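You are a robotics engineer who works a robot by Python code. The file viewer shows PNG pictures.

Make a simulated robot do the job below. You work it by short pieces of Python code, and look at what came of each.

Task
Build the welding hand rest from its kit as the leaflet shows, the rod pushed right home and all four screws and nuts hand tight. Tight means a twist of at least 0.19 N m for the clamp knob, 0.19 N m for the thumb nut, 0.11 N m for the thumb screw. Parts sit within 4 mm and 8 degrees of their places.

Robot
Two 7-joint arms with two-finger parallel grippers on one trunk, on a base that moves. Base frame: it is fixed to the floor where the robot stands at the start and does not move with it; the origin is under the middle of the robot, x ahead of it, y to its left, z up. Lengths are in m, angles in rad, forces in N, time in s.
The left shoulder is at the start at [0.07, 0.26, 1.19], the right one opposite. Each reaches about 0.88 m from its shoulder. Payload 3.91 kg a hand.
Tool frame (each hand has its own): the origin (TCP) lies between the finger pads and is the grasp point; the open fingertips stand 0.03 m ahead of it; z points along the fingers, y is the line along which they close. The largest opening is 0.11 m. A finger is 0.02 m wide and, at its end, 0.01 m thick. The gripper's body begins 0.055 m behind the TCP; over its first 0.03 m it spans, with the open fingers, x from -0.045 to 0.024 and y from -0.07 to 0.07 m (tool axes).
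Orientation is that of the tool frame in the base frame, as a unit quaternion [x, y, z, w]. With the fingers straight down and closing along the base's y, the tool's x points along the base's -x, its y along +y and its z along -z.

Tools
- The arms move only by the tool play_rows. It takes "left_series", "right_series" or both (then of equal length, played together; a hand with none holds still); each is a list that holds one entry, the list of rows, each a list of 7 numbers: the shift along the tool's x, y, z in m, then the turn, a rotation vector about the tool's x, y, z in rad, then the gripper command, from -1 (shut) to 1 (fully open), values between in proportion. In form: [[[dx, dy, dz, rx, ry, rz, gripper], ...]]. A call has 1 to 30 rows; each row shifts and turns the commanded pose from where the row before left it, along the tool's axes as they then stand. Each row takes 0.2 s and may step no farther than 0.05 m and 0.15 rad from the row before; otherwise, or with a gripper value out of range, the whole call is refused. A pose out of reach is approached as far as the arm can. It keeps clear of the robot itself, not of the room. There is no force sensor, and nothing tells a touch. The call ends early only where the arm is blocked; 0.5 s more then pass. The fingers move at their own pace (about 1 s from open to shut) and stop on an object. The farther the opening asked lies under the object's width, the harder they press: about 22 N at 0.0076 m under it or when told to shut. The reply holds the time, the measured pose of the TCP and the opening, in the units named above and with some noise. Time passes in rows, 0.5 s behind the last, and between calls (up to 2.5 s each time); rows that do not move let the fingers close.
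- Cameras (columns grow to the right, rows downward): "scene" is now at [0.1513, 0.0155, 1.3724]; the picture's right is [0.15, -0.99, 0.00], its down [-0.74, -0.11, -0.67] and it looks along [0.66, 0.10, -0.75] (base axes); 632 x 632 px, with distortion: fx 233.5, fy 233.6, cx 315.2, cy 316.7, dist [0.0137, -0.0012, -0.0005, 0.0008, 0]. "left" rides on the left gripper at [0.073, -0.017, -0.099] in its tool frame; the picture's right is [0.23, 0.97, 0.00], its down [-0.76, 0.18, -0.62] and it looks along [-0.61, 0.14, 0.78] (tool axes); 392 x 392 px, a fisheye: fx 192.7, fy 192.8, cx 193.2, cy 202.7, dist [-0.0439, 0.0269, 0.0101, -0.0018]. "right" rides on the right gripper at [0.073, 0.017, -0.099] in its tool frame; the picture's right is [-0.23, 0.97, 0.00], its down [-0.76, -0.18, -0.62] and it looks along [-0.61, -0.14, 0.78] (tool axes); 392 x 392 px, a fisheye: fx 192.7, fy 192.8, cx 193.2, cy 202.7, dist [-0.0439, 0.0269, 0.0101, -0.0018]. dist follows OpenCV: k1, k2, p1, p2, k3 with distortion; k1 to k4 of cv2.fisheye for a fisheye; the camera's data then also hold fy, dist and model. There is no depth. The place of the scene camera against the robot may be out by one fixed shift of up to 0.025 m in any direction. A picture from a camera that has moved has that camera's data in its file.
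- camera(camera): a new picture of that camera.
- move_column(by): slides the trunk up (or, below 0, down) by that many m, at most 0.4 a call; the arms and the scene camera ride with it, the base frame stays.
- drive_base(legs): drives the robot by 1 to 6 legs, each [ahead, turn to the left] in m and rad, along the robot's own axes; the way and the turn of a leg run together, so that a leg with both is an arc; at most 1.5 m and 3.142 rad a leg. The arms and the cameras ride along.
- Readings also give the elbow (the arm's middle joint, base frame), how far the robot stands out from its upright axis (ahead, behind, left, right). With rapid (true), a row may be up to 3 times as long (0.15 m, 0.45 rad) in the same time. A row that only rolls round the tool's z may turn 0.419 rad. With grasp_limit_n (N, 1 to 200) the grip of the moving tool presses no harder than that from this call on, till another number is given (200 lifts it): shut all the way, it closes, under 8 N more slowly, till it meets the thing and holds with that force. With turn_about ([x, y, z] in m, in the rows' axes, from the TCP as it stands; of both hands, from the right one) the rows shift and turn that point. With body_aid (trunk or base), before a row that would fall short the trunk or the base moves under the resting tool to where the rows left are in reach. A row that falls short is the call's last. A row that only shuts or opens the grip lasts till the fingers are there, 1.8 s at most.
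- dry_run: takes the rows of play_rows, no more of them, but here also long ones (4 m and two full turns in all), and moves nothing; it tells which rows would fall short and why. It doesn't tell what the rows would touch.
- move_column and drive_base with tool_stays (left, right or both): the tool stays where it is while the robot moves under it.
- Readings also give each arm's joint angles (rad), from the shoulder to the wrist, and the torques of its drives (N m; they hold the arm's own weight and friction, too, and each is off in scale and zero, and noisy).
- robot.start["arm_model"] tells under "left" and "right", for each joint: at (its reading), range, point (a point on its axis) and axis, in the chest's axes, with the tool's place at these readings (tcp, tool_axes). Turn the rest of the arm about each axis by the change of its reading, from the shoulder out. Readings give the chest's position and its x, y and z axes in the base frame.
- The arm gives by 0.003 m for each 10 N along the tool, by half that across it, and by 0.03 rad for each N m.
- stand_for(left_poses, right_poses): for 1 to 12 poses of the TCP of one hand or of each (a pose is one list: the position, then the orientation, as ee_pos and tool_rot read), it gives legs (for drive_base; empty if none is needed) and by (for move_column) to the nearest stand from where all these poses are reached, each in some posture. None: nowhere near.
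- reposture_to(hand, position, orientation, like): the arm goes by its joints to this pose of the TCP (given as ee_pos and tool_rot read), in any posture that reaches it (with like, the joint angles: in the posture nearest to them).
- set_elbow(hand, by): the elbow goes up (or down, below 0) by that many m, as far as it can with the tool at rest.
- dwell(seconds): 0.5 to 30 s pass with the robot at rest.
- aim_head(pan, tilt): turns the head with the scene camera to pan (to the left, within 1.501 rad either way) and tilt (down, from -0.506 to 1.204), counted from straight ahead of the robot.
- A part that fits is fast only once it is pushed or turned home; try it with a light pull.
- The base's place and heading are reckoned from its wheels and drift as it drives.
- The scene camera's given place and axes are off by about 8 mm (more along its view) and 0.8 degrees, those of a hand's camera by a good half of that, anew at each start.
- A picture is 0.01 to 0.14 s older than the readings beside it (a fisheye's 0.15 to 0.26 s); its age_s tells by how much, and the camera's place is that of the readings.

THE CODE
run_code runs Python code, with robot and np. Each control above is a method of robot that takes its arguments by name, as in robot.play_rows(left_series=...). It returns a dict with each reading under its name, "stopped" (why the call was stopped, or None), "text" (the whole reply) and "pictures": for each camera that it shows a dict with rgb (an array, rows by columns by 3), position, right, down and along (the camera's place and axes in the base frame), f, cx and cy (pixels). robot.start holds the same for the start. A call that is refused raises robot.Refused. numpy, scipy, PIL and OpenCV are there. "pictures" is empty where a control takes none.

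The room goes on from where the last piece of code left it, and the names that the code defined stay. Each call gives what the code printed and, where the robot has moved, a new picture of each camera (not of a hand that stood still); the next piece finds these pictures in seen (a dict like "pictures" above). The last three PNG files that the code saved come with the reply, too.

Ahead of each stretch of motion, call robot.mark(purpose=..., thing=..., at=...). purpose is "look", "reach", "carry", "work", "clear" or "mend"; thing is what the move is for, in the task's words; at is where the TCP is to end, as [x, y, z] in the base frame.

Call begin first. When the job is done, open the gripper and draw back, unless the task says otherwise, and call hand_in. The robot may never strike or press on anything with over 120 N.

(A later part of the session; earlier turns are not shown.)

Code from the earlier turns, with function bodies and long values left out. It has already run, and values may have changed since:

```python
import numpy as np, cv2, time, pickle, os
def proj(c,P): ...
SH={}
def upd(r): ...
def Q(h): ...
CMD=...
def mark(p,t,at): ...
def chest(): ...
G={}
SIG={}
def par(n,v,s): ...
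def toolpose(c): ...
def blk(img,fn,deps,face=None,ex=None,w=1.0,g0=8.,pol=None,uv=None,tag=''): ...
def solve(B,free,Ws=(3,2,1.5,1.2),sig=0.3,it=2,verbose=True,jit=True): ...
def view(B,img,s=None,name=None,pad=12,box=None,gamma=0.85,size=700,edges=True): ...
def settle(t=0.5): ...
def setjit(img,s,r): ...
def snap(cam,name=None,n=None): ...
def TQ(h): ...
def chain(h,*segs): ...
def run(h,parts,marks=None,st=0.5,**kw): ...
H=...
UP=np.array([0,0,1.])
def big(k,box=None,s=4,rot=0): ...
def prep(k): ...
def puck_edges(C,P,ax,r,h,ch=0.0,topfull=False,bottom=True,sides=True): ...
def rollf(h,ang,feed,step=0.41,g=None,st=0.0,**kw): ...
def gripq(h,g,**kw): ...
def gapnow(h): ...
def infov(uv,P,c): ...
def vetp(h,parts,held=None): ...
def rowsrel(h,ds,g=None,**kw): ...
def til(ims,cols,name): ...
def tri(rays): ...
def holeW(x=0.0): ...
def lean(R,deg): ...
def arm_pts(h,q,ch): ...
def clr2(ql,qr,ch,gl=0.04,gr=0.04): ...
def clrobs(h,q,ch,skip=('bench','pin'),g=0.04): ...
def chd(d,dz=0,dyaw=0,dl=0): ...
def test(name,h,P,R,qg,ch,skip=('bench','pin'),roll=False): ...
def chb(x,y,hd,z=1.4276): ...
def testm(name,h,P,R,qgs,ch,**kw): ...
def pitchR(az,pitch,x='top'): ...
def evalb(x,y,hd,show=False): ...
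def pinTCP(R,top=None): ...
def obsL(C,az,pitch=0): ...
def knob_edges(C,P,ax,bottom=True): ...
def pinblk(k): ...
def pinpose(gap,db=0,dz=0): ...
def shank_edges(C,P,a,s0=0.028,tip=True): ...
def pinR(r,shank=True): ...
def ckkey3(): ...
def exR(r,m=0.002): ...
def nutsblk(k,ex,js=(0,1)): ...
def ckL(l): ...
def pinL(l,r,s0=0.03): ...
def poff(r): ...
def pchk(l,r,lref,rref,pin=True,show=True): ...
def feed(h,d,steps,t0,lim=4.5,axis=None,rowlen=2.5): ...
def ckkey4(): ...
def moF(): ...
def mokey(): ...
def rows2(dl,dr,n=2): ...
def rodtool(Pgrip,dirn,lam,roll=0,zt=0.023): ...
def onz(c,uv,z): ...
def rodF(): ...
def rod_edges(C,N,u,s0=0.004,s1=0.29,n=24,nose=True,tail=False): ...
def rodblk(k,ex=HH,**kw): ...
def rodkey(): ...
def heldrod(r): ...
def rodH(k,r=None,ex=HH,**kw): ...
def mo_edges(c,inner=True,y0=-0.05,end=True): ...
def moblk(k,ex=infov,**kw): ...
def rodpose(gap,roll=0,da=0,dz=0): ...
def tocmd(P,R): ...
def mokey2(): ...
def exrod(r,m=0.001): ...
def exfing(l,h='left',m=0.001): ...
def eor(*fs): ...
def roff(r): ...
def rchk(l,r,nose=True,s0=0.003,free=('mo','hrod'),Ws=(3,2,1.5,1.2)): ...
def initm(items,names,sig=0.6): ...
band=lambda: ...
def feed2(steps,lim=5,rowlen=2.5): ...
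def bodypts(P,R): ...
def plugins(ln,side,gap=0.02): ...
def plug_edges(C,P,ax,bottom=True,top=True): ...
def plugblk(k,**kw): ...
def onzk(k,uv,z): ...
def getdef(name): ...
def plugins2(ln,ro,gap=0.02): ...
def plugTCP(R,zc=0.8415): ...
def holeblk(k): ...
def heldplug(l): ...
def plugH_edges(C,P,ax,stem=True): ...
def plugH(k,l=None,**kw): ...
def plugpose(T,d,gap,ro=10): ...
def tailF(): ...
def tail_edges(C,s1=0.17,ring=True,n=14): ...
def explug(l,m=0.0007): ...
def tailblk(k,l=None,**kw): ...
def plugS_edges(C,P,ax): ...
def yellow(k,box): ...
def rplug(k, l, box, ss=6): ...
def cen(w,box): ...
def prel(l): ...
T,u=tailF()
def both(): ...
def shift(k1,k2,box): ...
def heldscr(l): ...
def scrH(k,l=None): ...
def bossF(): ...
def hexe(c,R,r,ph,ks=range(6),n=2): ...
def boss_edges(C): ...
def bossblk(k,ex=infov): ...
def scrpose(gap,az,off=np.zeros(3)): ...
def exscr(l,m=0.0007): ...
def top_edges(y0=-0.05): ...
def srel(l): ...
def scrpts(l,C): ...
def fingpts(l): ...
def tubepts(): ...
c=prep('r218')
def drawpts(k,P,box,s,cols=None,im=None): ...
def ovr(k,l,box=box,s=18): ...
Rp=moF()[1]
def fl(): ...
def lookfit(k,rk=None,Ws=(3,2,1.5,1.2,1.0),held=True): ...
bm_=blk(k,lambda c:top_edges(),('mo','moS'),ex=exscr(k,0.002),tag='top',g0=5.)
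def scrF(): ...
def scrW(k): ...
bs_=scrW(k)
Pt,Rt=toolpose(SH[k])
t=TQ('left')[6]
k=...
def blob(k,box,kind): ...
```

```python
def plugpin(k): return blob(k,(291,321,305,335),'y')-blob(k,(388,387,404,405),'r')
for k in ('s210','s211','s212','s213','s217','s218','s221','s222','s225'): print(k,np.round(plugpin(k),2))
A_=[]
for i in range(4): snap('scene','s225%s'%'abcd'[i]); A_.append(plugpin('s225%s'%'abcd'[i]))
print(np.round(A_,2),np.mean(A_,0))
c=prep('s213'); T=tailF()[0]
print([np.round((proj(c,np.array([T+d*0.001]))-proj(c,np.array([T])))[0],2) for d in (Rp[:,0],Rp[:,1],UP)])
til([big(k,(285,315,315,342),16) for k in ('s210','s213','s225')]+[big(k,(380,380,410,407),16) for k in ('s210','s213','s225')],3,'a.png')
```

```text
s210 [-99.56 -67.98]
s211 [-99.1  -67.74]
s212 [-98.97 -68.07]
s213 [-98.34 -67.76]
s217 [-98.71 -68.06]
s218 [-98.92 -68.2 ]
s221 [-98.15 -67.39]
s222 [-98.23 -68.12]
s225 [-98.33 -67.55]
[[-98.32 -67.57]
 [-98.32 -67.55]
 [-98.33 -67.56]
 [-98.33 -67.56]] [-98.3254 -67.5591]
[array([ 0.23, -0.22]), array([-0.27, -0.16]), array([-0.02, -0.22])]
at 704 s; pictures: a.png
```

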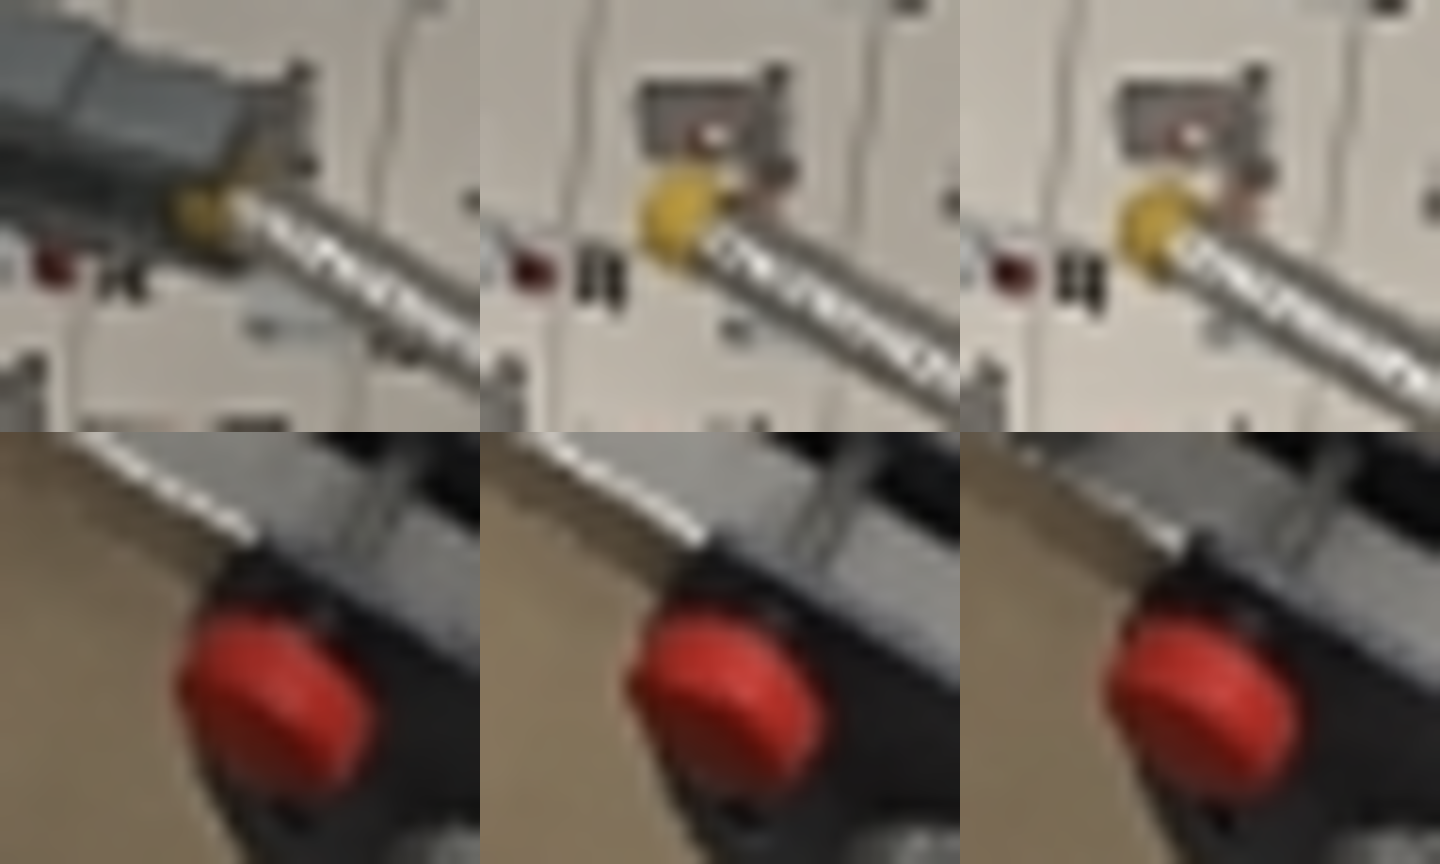

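```python
def fwd(parts_):
    gripq('left',0.0); g=gapnow('left')[0]; done=0
    for a in parts_:
        if not rollf('left',a,a*0.00019): return None,done
        done+=a; fl(); t=TQ('left')[6]
        if t<-0.10: break
    print('gap',g,gapnow('left')[0],'q7',Q('left')[6],'turned',done); return t,done
t,done=fwd([2.87,2.18])
if t is not None and t>-0.10:
    gripq('left',0.029); rollf('left',-5.05,0.0); settle(0.5)
    snap('left','l226'); print('225->226 head',shift('l225','l226',(184,175,208,199)),'tube',shift('l225','l226',(180,143,222,166)))
    til([big(kk,(160,135,235,210),10) for kk in ('l225','l226')],2,'a.png')
```

```text
F [ 2.   1.9 -4.9] tq7 -0.04 cmd [ -0.   -0.2 -10.4] fk [ -0.5  -0.2 -11.8]
  F [ 0.1 -0.9 -3.5] tq7 -0.04 cmd [ -0.   -0.2 -10.9] fk [  0.3   0.2 -11.1]
gap 0.0184 0.0184 q7 -2.501 turned 5.050000000000001
225->226 head [0.75 0.31 0.99] tube [1.24 0.73 0.97]
at 712 s; pictures: scene, a.png
```

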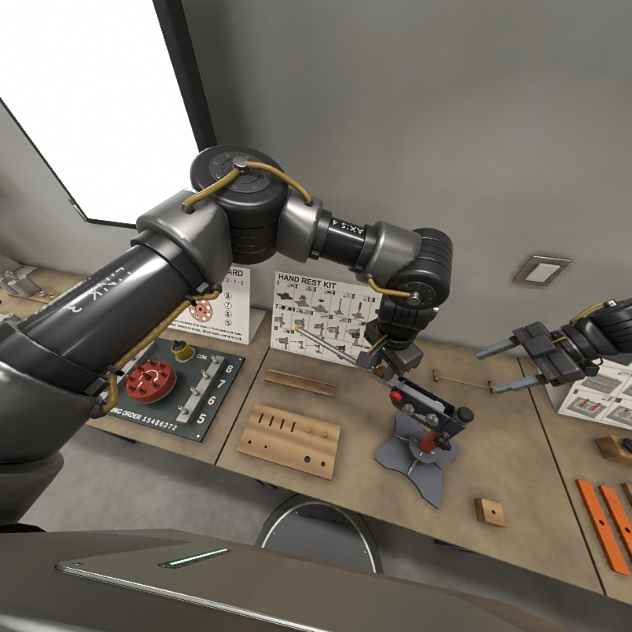

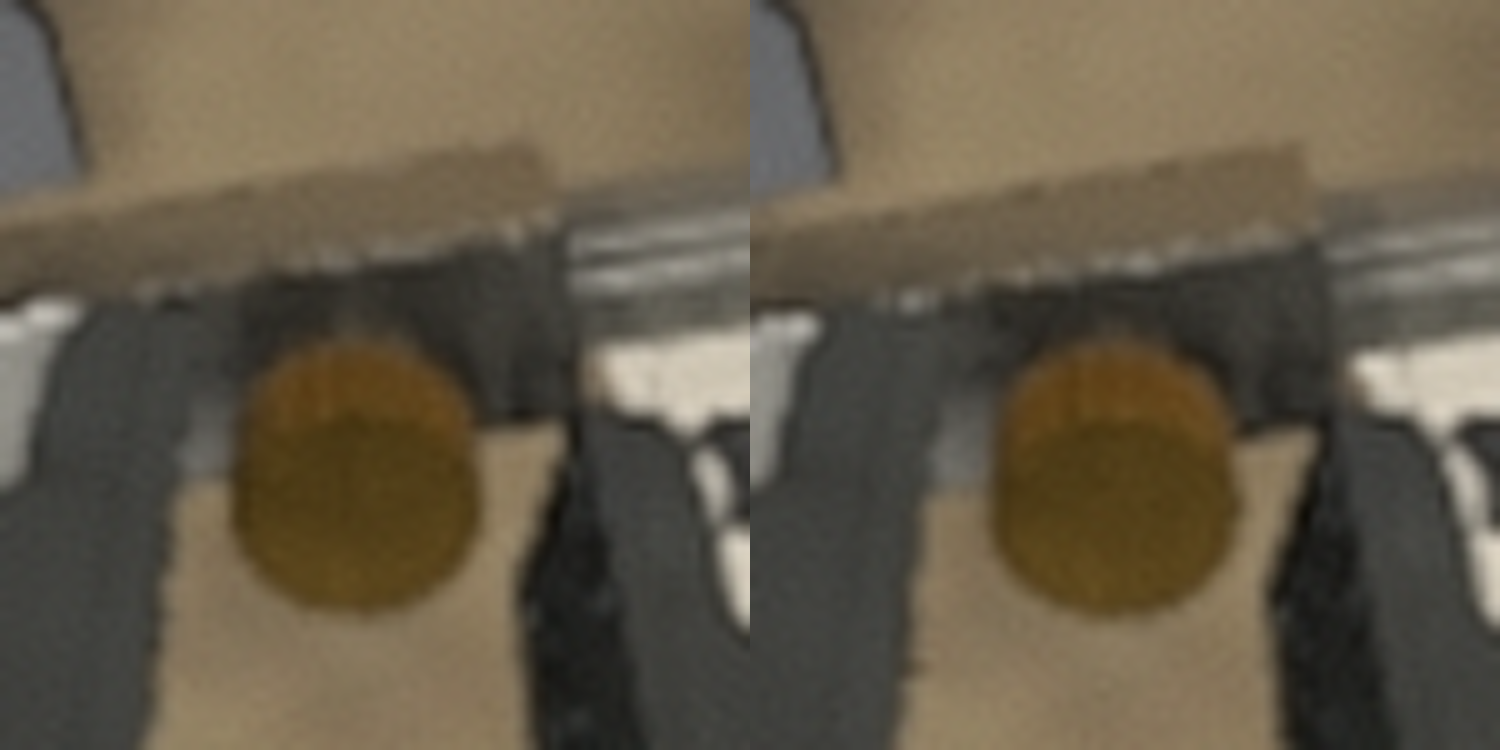

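```python
t,done=fwd([1.64,1.64,1.77])
if t is not None and t>-0.10:
    gripq('left',0.029); rollf('left',-5.05,0.0); settle(0.5)
    snap('left','l227'); print('226->227 head',shift('l226','l227',(185,175,209,199)),'tube',shift('l226','l227',(180,143,222,166)))
    til([big(kk,(160,135,235,210),10) for kk in ('l226','l227')],2,'a.png')
```

```text
F [ 1.6  2.4 -4.1] tq7 0.03 cmd [ -0.   -0.2 -11.2] fk [ -1.2  -1.7 -12.5]
  F [ 1.5  0.  -4.6] tq7 -0.03 cmd [ -0.   -0.2 -11.5] fk [ -1.   -0.6 -13. ]
  F [ 0.  -1.1 -7.5] tq7 -0.03 cmd [ -0.   -0.2 -11.8] fk [ -1.4  -0.8 -13.1]
gap 0.0179 0.0182 q7 -2.508 turned 5.05
226->227 head [-1.85  0.66  0.98] tube [-2.66  1.13  0.97]
at 721 s; pictures: scene, a.png
```

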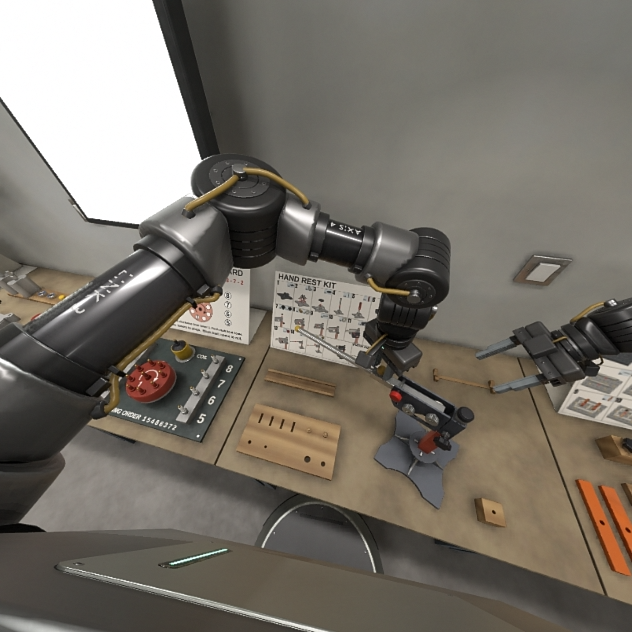

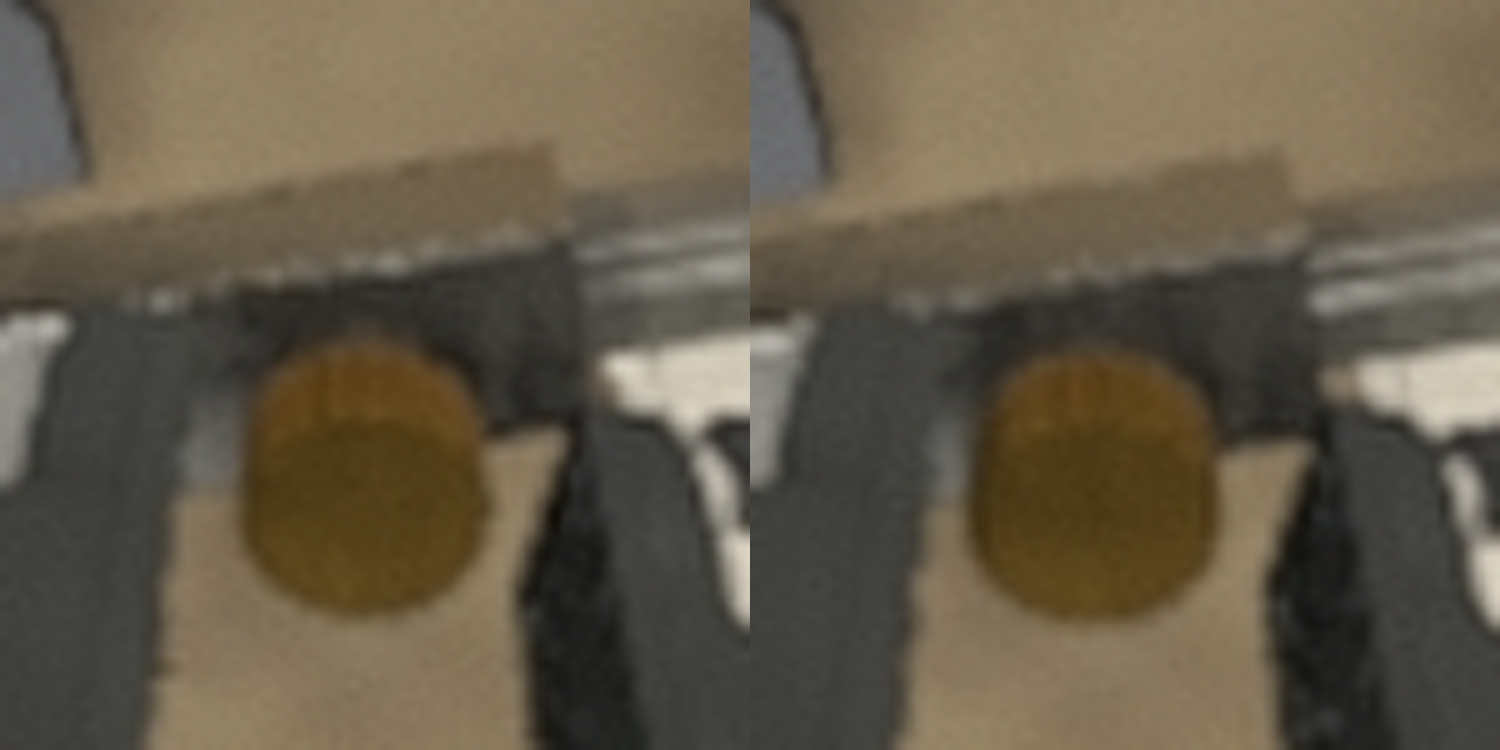

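```python
def fwd(parts_,fd=0.00010):
    gripq('left',0.0); g=gapnow('left')[0]; done=0
    for a in parts_:
        if not rollf('left',a,a*fd): return None,done
        done+=a; fl(); t=TQ('left')[6]
        if t<-0.10: break
    print('gap',g,gapnow('left')[0],'q7',Q('left')[6],'turned',done); return t,done
t,done=fwd([1.64,1.64,1.77])
if t is not None and t>-0.10:
    gripq('left',0.029); rollf('left',-5.05,0.0); settle(0.5)
    snap('left','l228'); print('227->228 head',shift('l227','l228',(183,176,207,200)),'tube',shift('l227','l228',(180,143,220,167)))
    til([big(kk,(160,135,235,210),10) for kk in ('l227','l228')],2,'a.png')
```

```text
F [ 0.8  1.9 -0.3] tq7 -0.09 cmd [ -0.   -0.2 -12. ] fk [  0.7  -2.2 -12.2]
  F [ 1.7  1.4 -2.6] tq7 -0.04 cmd [ -0.   -0.2 -12.1] fk [  0.6  -1.7 -11.6]
  F [ 0.9 -0.3 -1.4] tq7 -0.09 cmd [ -0.   -0.2 -12.3] fk [  1.5   1.6 -12.5]
gap 0.018 0.018 q7 -2.501 turned 5.05
227->228 head [1.92 0.3  0.99] tube [1.82 0.71 0.98]
at 732 s; pictures: scene, a.png
```

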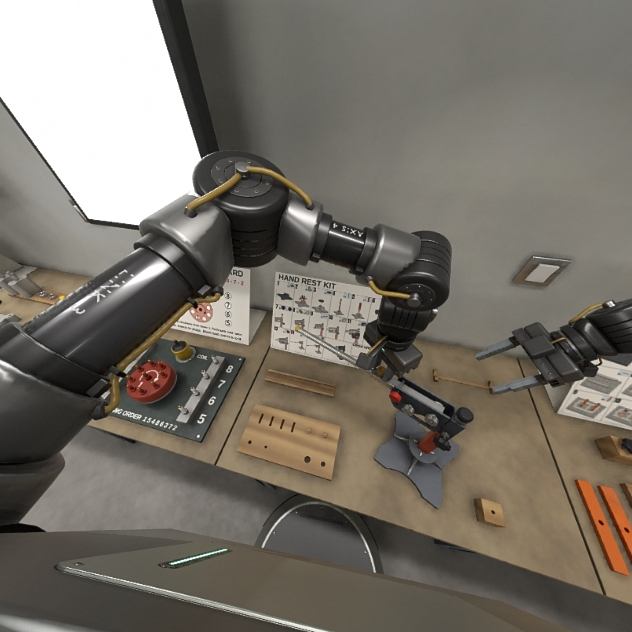

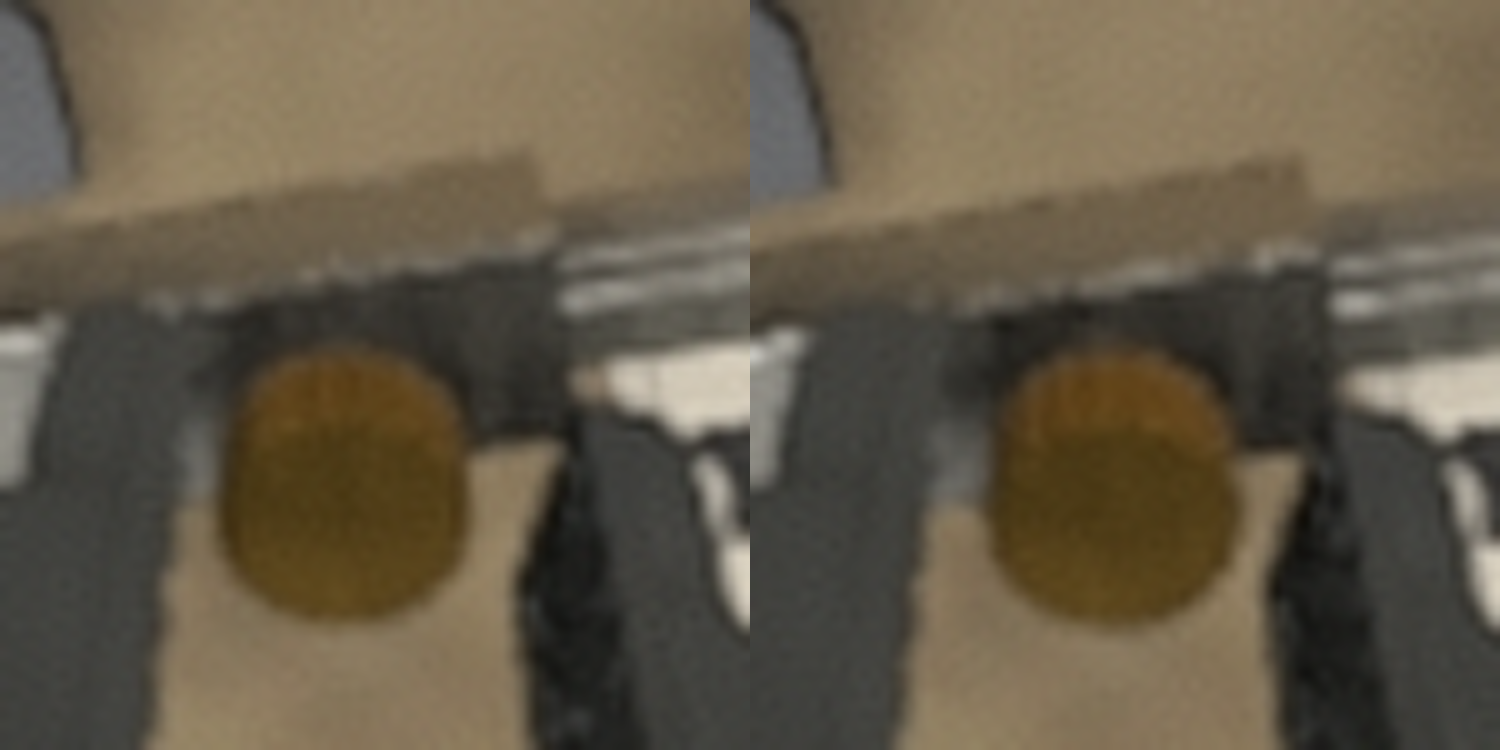

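```python
def fwd(parts_,fd=0.00012):
    gripq('left',0.0); g=gapnow('left')[0]; done=0; print('closed tq7',TQ('left')[6])
    for a in parts_:
        if not rollf('left',a,a*fd): return None,done
        done+=a; fl(); t=TQ('left')[6]
        if t<-0.13: break
    print('gap',g,gapnow('left')[0],'q7',Q('left')[6],'turned',done); return t,done
t,done=fwd([1.23,1.23,1.23,1.36])
if t is not None and t>-0.13:
    gripq('left',0.029); rollf('left',-5.05,0.0); settle(0.5)
    snap('left','l229'); print('228->229 head',shift('l228','l229',(185,176,209,200)),'tube',shift('l228','l229',(180,143,222,167)))
    til([big(kk,(160,135,235,210),10) for kk in ('l228','l229')],2,'a.png')
```

```text
closed tq7 -0.02
  F [ 0.5 -0.1 -1.1] tq7 -0.14 cmd [ -0.   -0.2 -12.5] fk [  2.5  -1.2 -14.1]
gap 0.0181 0.0185 q7 1.285 turned 1.23
at 733 s; pictures: scene, left
```

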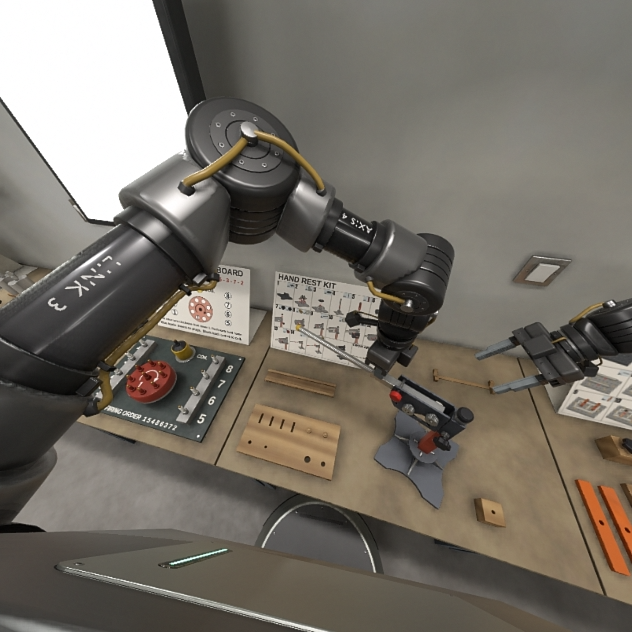

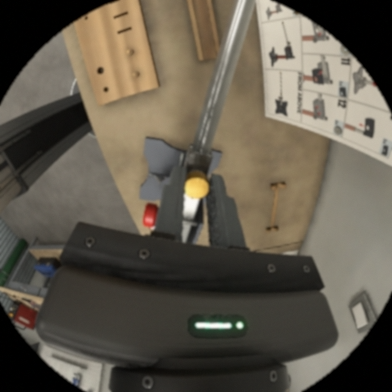

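```python
def tq7avg(n=6):
    v=[]
    for i in range(n): upd(robot.camera(camera='left')); v.append(TQ('left')[6])
    return round(float(np.mean(v)),3),np.round(v,2)
print(tq7avg())
for i in range(3):
    rollf('left',0.41,0.0); fl(); a=tq7avg(); print(a,gapnow('left'),Q('left')[6])
    if a[0]<-0.19: break
```

```text
(-0.14, array([-0.14, -0.14, -0.14, -0.14, -0.14, -0.14]))
  F [ 0.8  0.1 -1.4] tq7 -0.22 cmd [ -0.   -0.2 -12.5] fk [  1.8  -1.3 -12.5]
(-0.22, array([-0.22, -0.22, -0.22, -0.22, -0.22, -0.22])) [0.0186] 0.89
at 734 s; pictures: scene, left
```

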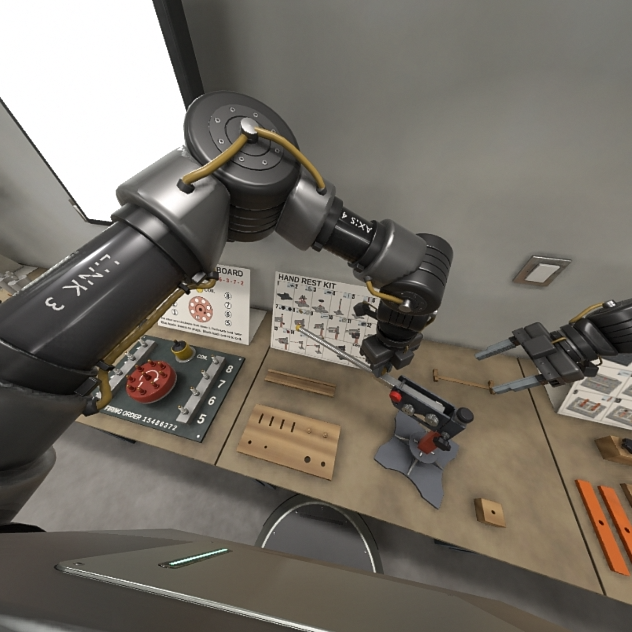

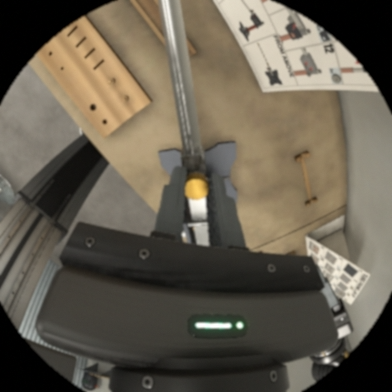

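```python
snap('left','l229')
rollf('left',0.41,0.0); fl(); print(gapnow('left'),Q('left')[6]); settle(0.5); fl()
snap('left','l230'); snap('scene','s230'); snap('right','r230')
til([big(kk,(165,150,230,215),11) for kk in ('l229','l230')],2,'a.png')
```

```text
F [ 1.7  0.6 -3.7] tq7 -0.13 cmd [ -0.   -0.2 -12.5] fk [  0.8  -0.5 -14.4]
[0.0181] 0.478
  F [ 1.3 -0.  -3.9] tq7 -0.09 cmd [ -0.   -0.2 -12.5] fk [  1.   -0.1 -14.6]
at 735 s; pictures: scene, left, a.png
```

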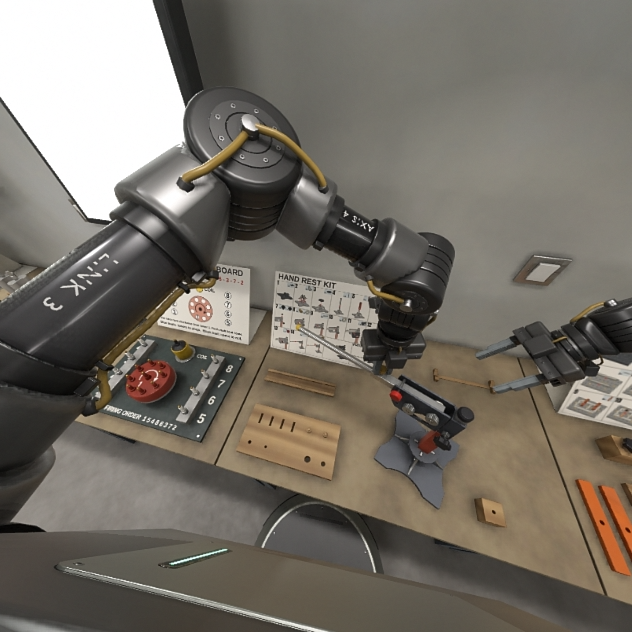

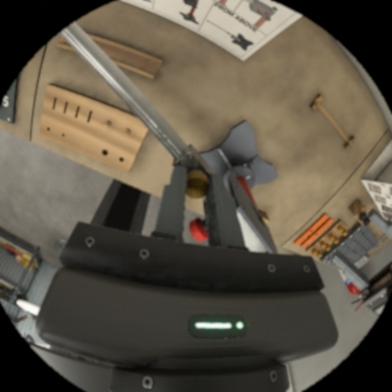

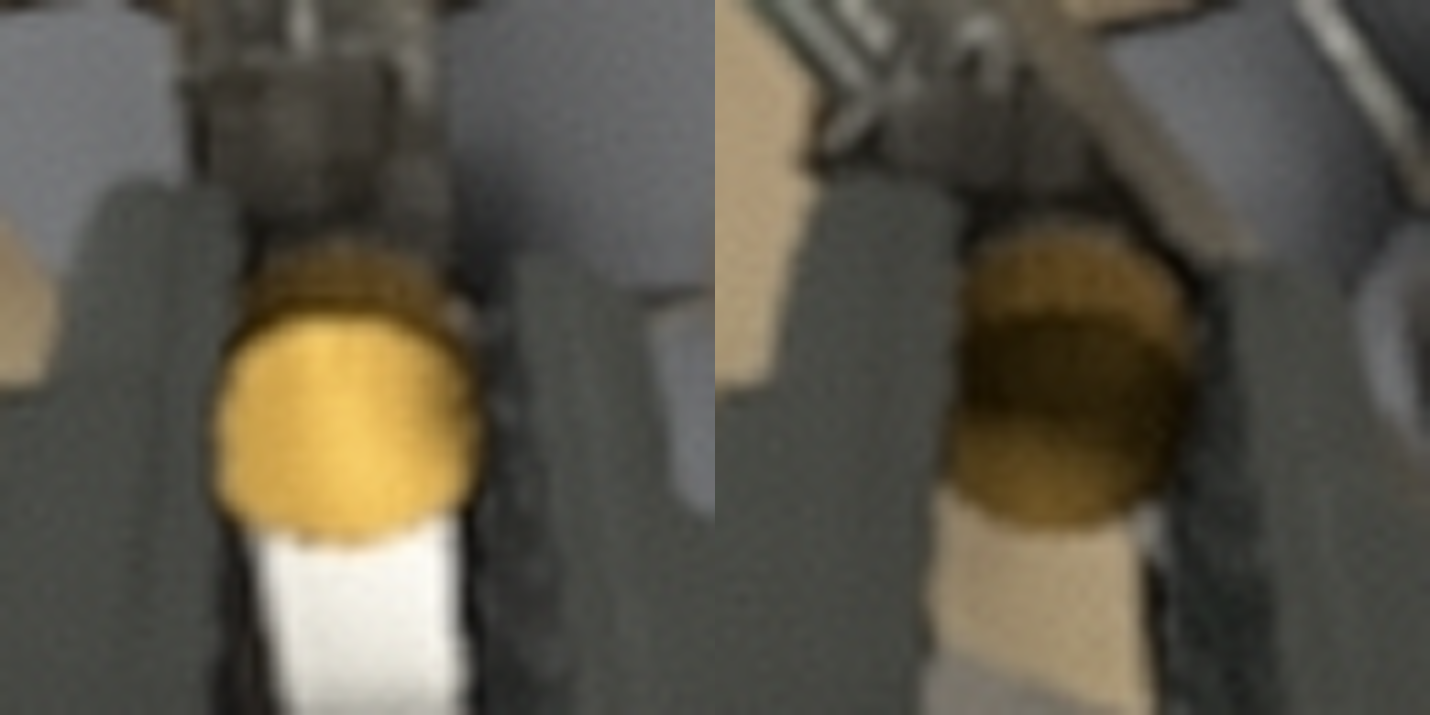

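```python
v=[]
for i in range(3):
    rollf('left',0.13,0.0); fl(); v.append(TQ('left')[6]); print('   gap',gapnow('left'))
print(v)
```

```text
F [ 0.9  1.3 -3. ] tq7 -0.21 cmd [ -0.   -0.2 -12.5] fk [  2.2   0.  -13.1]
   gap [0.018]
  F [ 0.8  0.2 -4.3] tq7 -0.11 cmd [ -0.   -0.2 -12.5] fk [  1.3   1.1 -12.9]
   gap [0.0181]
  F [ 1.1  0.4 -3.8] tq7 -0.07 cmd [ -0.   -0.2 -12.5] fk [ -0.3  -0.9 -13.7]
   gap [0.0184]
[np.float64(-0.21), np.float64(-0.11), np.float64(-0.07)]
at 737 s; pictures: scene, left
```

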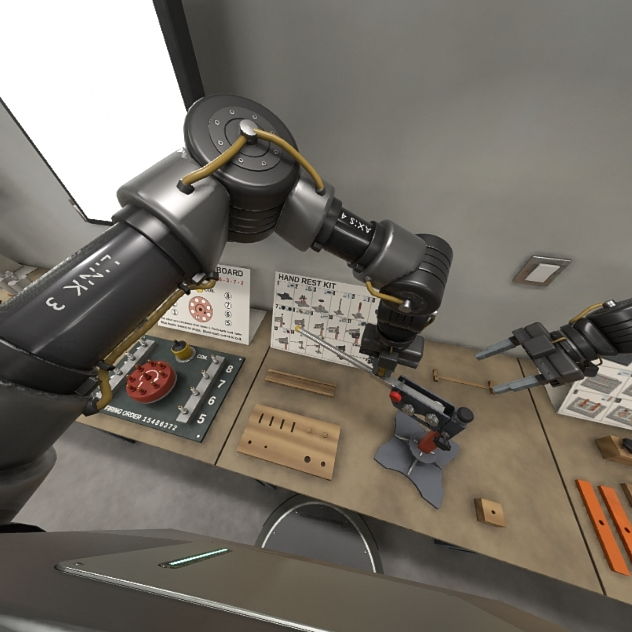

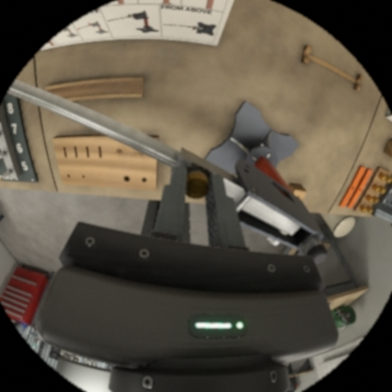

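```python
P0,R0,_=CMD['left']; ch=chest()
Pe=np.array([0.46,0.29,1.20])
CMDs=dict(CMD); CMD['left']=(P0,R0,0.036)
parts=chain('left',([(P0-R0[:,2]*0.055,R0,0.036,0.02),(Pe,R0,0.06)],dict(v=0.03,w=0.1)))
ok=vetp('left',parts); print([np.round((p[0]-P0)*1000) for p in parts[0]])
CMD.update(CMDs)
if ok:
    mark('clear','thumb screw',Pe)
    gripq('left',0.036)
    run('left',parts,{0:('clear','thumb screw',Pe)})
    snap('left','l231'); snap('scene','s231'); snap('right','r231')
    print(plugpin('s231'))
    til([big('s231',(260,260,510,520),4),big('r231',(130,0,320,240),4)],2,'a.png')
```

```text
10 rows dry ok | end [ 2.03  0.19 -1.99  2.2  -1.02  0.16  0.18] min margin 0.11 clr [0.01 0.03 0.05 0.06 0.07 0.08 0.1  0.11 0.12 0.13]
[array([-0.,  0., 13.]), array([-1.,  1., 36.]), array([-10.,  14.,  56.]), array([-27.,  37.,  58.]), array([-44.,  60.,  59.]), array([-61.,  82.,  61.]), array([-78., 105.,  63.]), array([-95., 128.,  65.]), array([-107.,  144.,   66.]), array([-113.,  152.,   67.])]
left P [0.4602 0.2888 1.2019] err mm [ 0.2 -1.2  1.9] (read [ 0.4 -1.   1.8] ) rot err deg [-0.07  0.11  0.16] gap 0.0601 
   q [ 2.03  0.19 -1.99  2.2  -1.02  0.17  0.19] tq [21.33  1.52  9.17 -1.9   0.01  0.05 -0.01]
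code427:21: RuntimeWarning: invalid value encountered in scalar divide
  yy,xx=np.mgrid[:w.shape[0],:w.shape[1]]; return np.array([(w*xx).sum()/w.sum()+box[0],(w*yy).sum()/w.sum()+box[1]])
[nan nan]
at 741 s; pictures: scene, left, a.png
```

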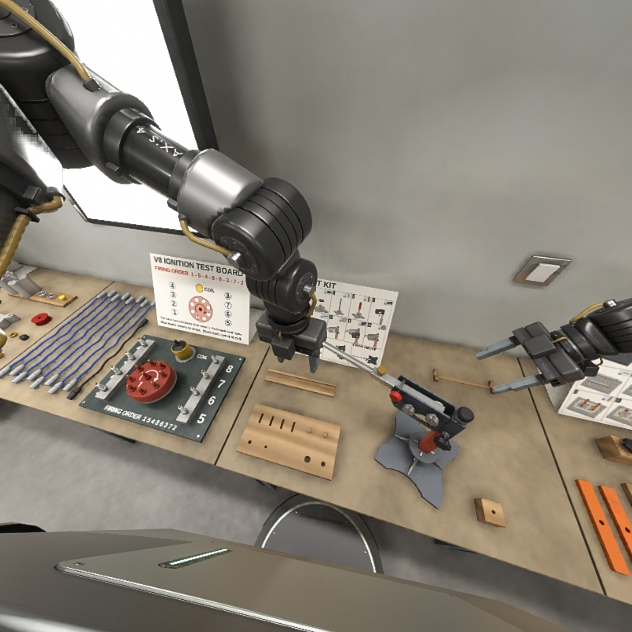

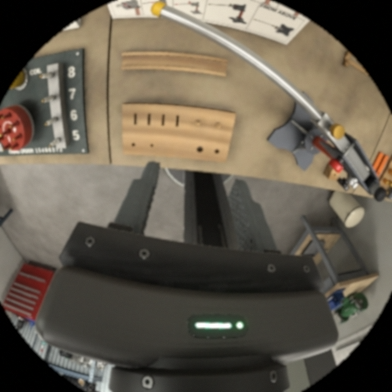

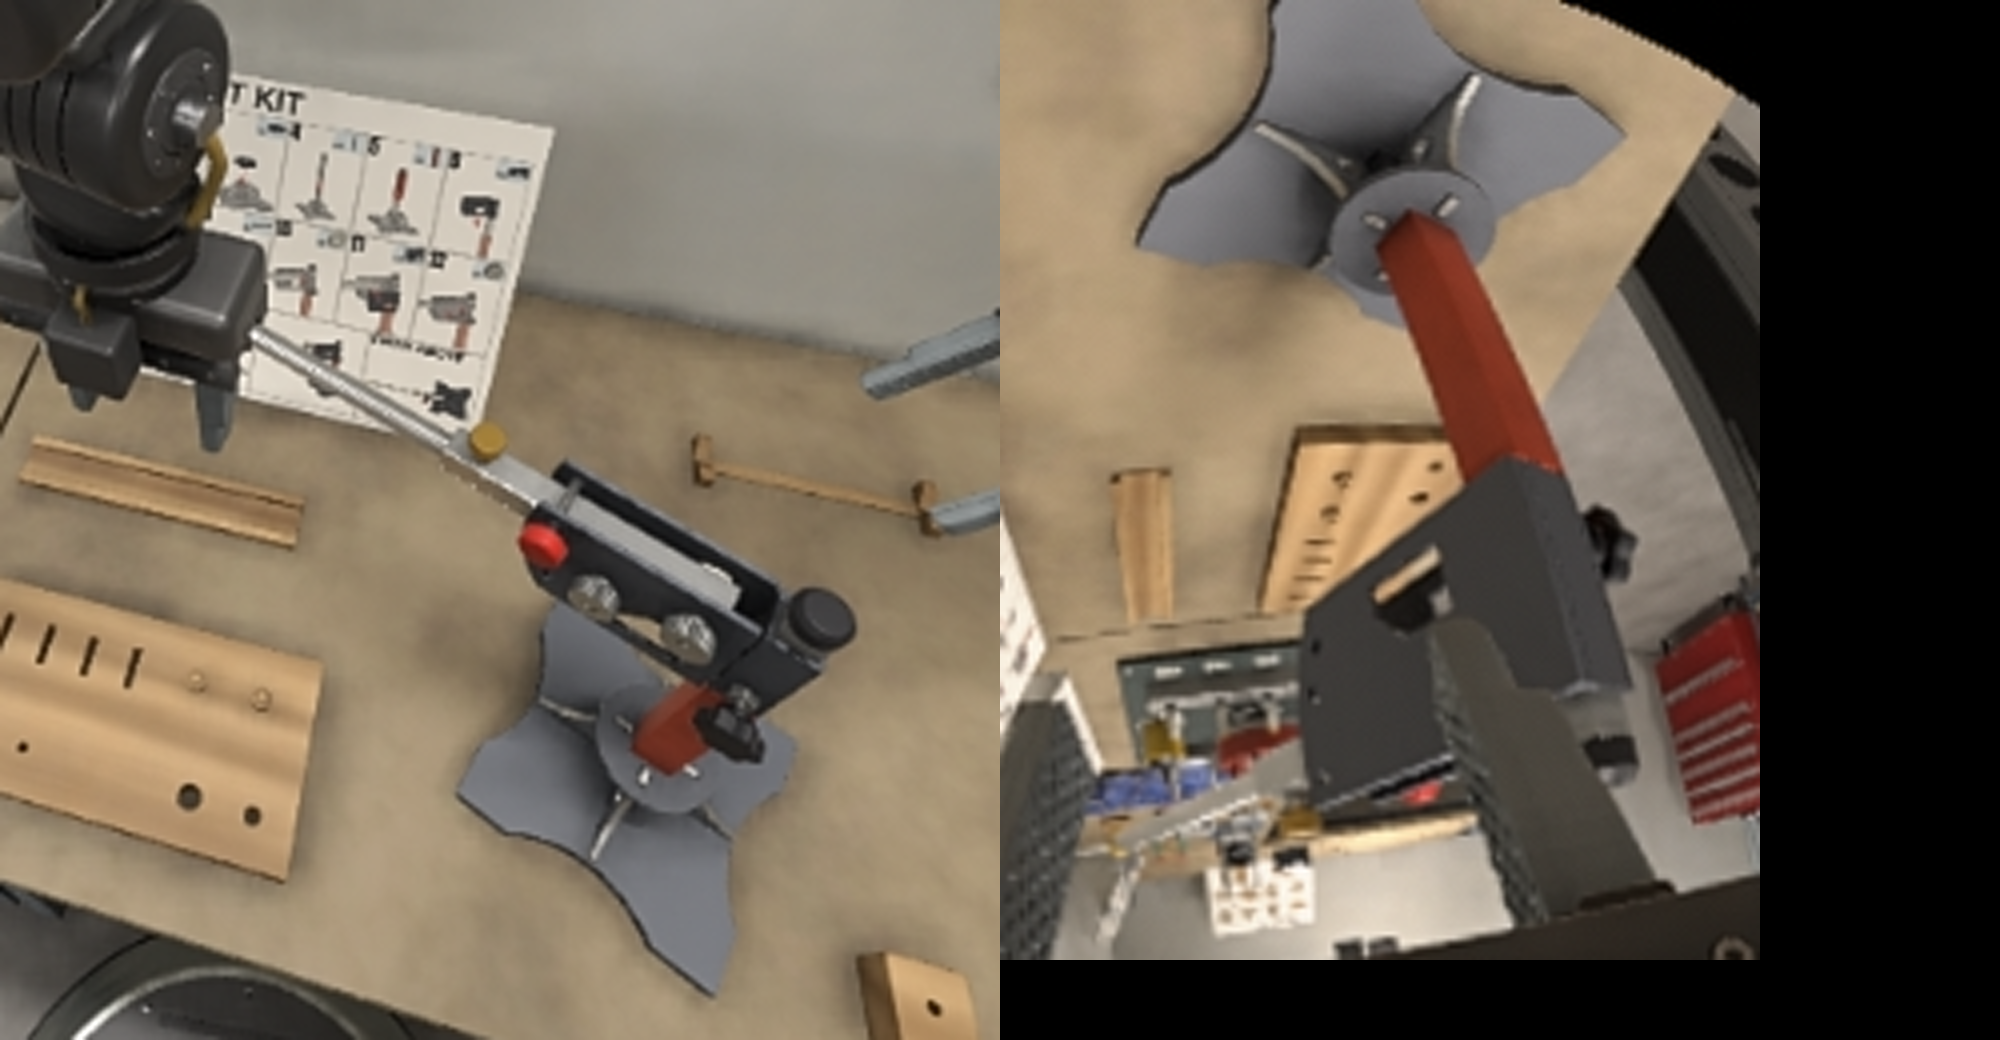

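```python
print('plug-pin px: released',np.round(plugpin('s213'),2),'after tightening',np.round(plugpin('s230'),2))
print('stand base shift px',shift('s213','s231',(372,440,460,510)))
c=prep('l231'); Pm_,Rm_=moF()
print(proj(c,np.array([Pm_,Pm_+Rm_[:,1]*0.2295,Pm_+Rm_[:,1]*0.242,bossF()[0]+UP*0.014])))
print(getdef('plane')); 
til([big('l231',(140,0,200,40),12),big('l231',(300,100,380,180),9),big('r231',(185,185,225,225),16)],3,'a.png')
til([big('l228',(220,160,392,290),6,2),big('l208',(220,170,392,340),5,2)],2,'b.png')
```

```text
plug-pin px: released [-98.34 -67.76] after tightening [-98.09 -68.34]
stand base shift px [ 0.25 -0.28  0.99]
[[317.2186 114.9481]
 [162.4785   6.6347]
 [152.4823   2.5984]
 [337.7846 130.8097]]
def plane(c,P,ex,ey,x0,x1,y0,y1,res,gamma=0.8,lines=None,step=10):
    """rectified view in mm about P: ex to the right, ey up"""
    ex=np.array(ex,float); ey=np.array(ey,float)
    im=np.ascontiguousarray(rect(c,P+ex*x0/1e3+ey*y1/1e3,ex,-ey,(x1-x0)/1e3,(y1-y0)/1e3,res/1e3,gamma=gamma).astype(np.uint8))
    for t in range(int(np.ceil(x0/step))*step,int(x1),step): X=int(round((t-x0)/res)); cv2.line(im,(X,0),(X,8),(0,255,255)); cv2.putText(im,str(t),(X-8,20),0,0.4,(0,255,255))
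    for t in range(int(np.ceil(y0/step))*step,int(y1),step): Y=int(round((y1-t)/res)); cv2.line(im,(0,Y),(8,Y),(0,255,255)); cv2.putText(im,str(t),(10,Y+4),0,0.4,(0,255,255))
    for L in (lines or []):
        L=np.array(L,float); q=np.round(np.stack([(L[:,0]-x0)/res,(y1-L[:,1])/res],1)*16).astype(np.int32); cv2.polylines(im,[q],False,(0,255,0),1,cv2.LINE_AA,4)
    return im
at 741 s; pictures: none, as the robot has not moved
```

```python
o1=drawpts('l231',np.array([Pm_+Rm_[:,1]*0.2295,Pm_+Rm_[:,1]*0.242]),(140,0,200,40),10)
o2=drawpts('l231',np.vstack([mokey2(),bossF()[0]+UP*0.014]),(300,100,380,180),7)
til([o1,o2,big('r231',(185,185,225,225),14)],3,'a.png')
```

```text
at 741 s; pictures: a.png
```

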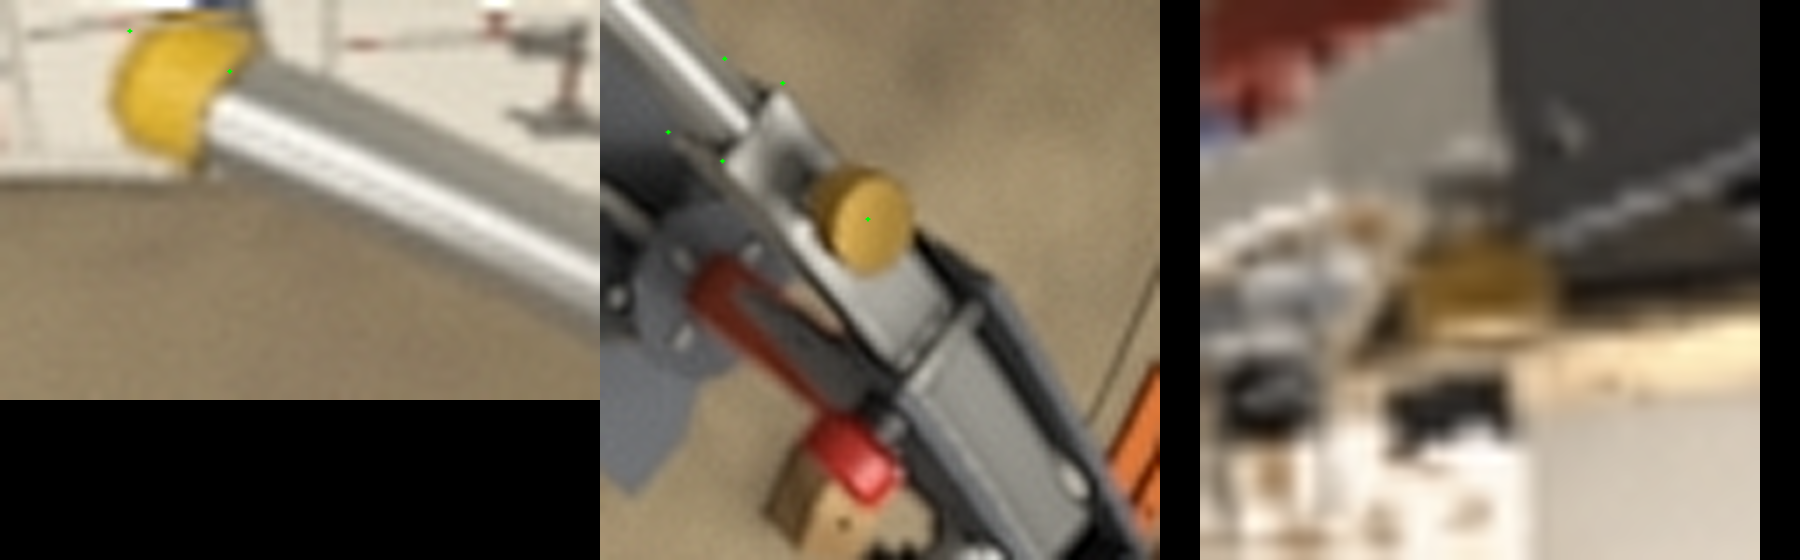

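Request:
hand_in()

```text
Handed in.
```

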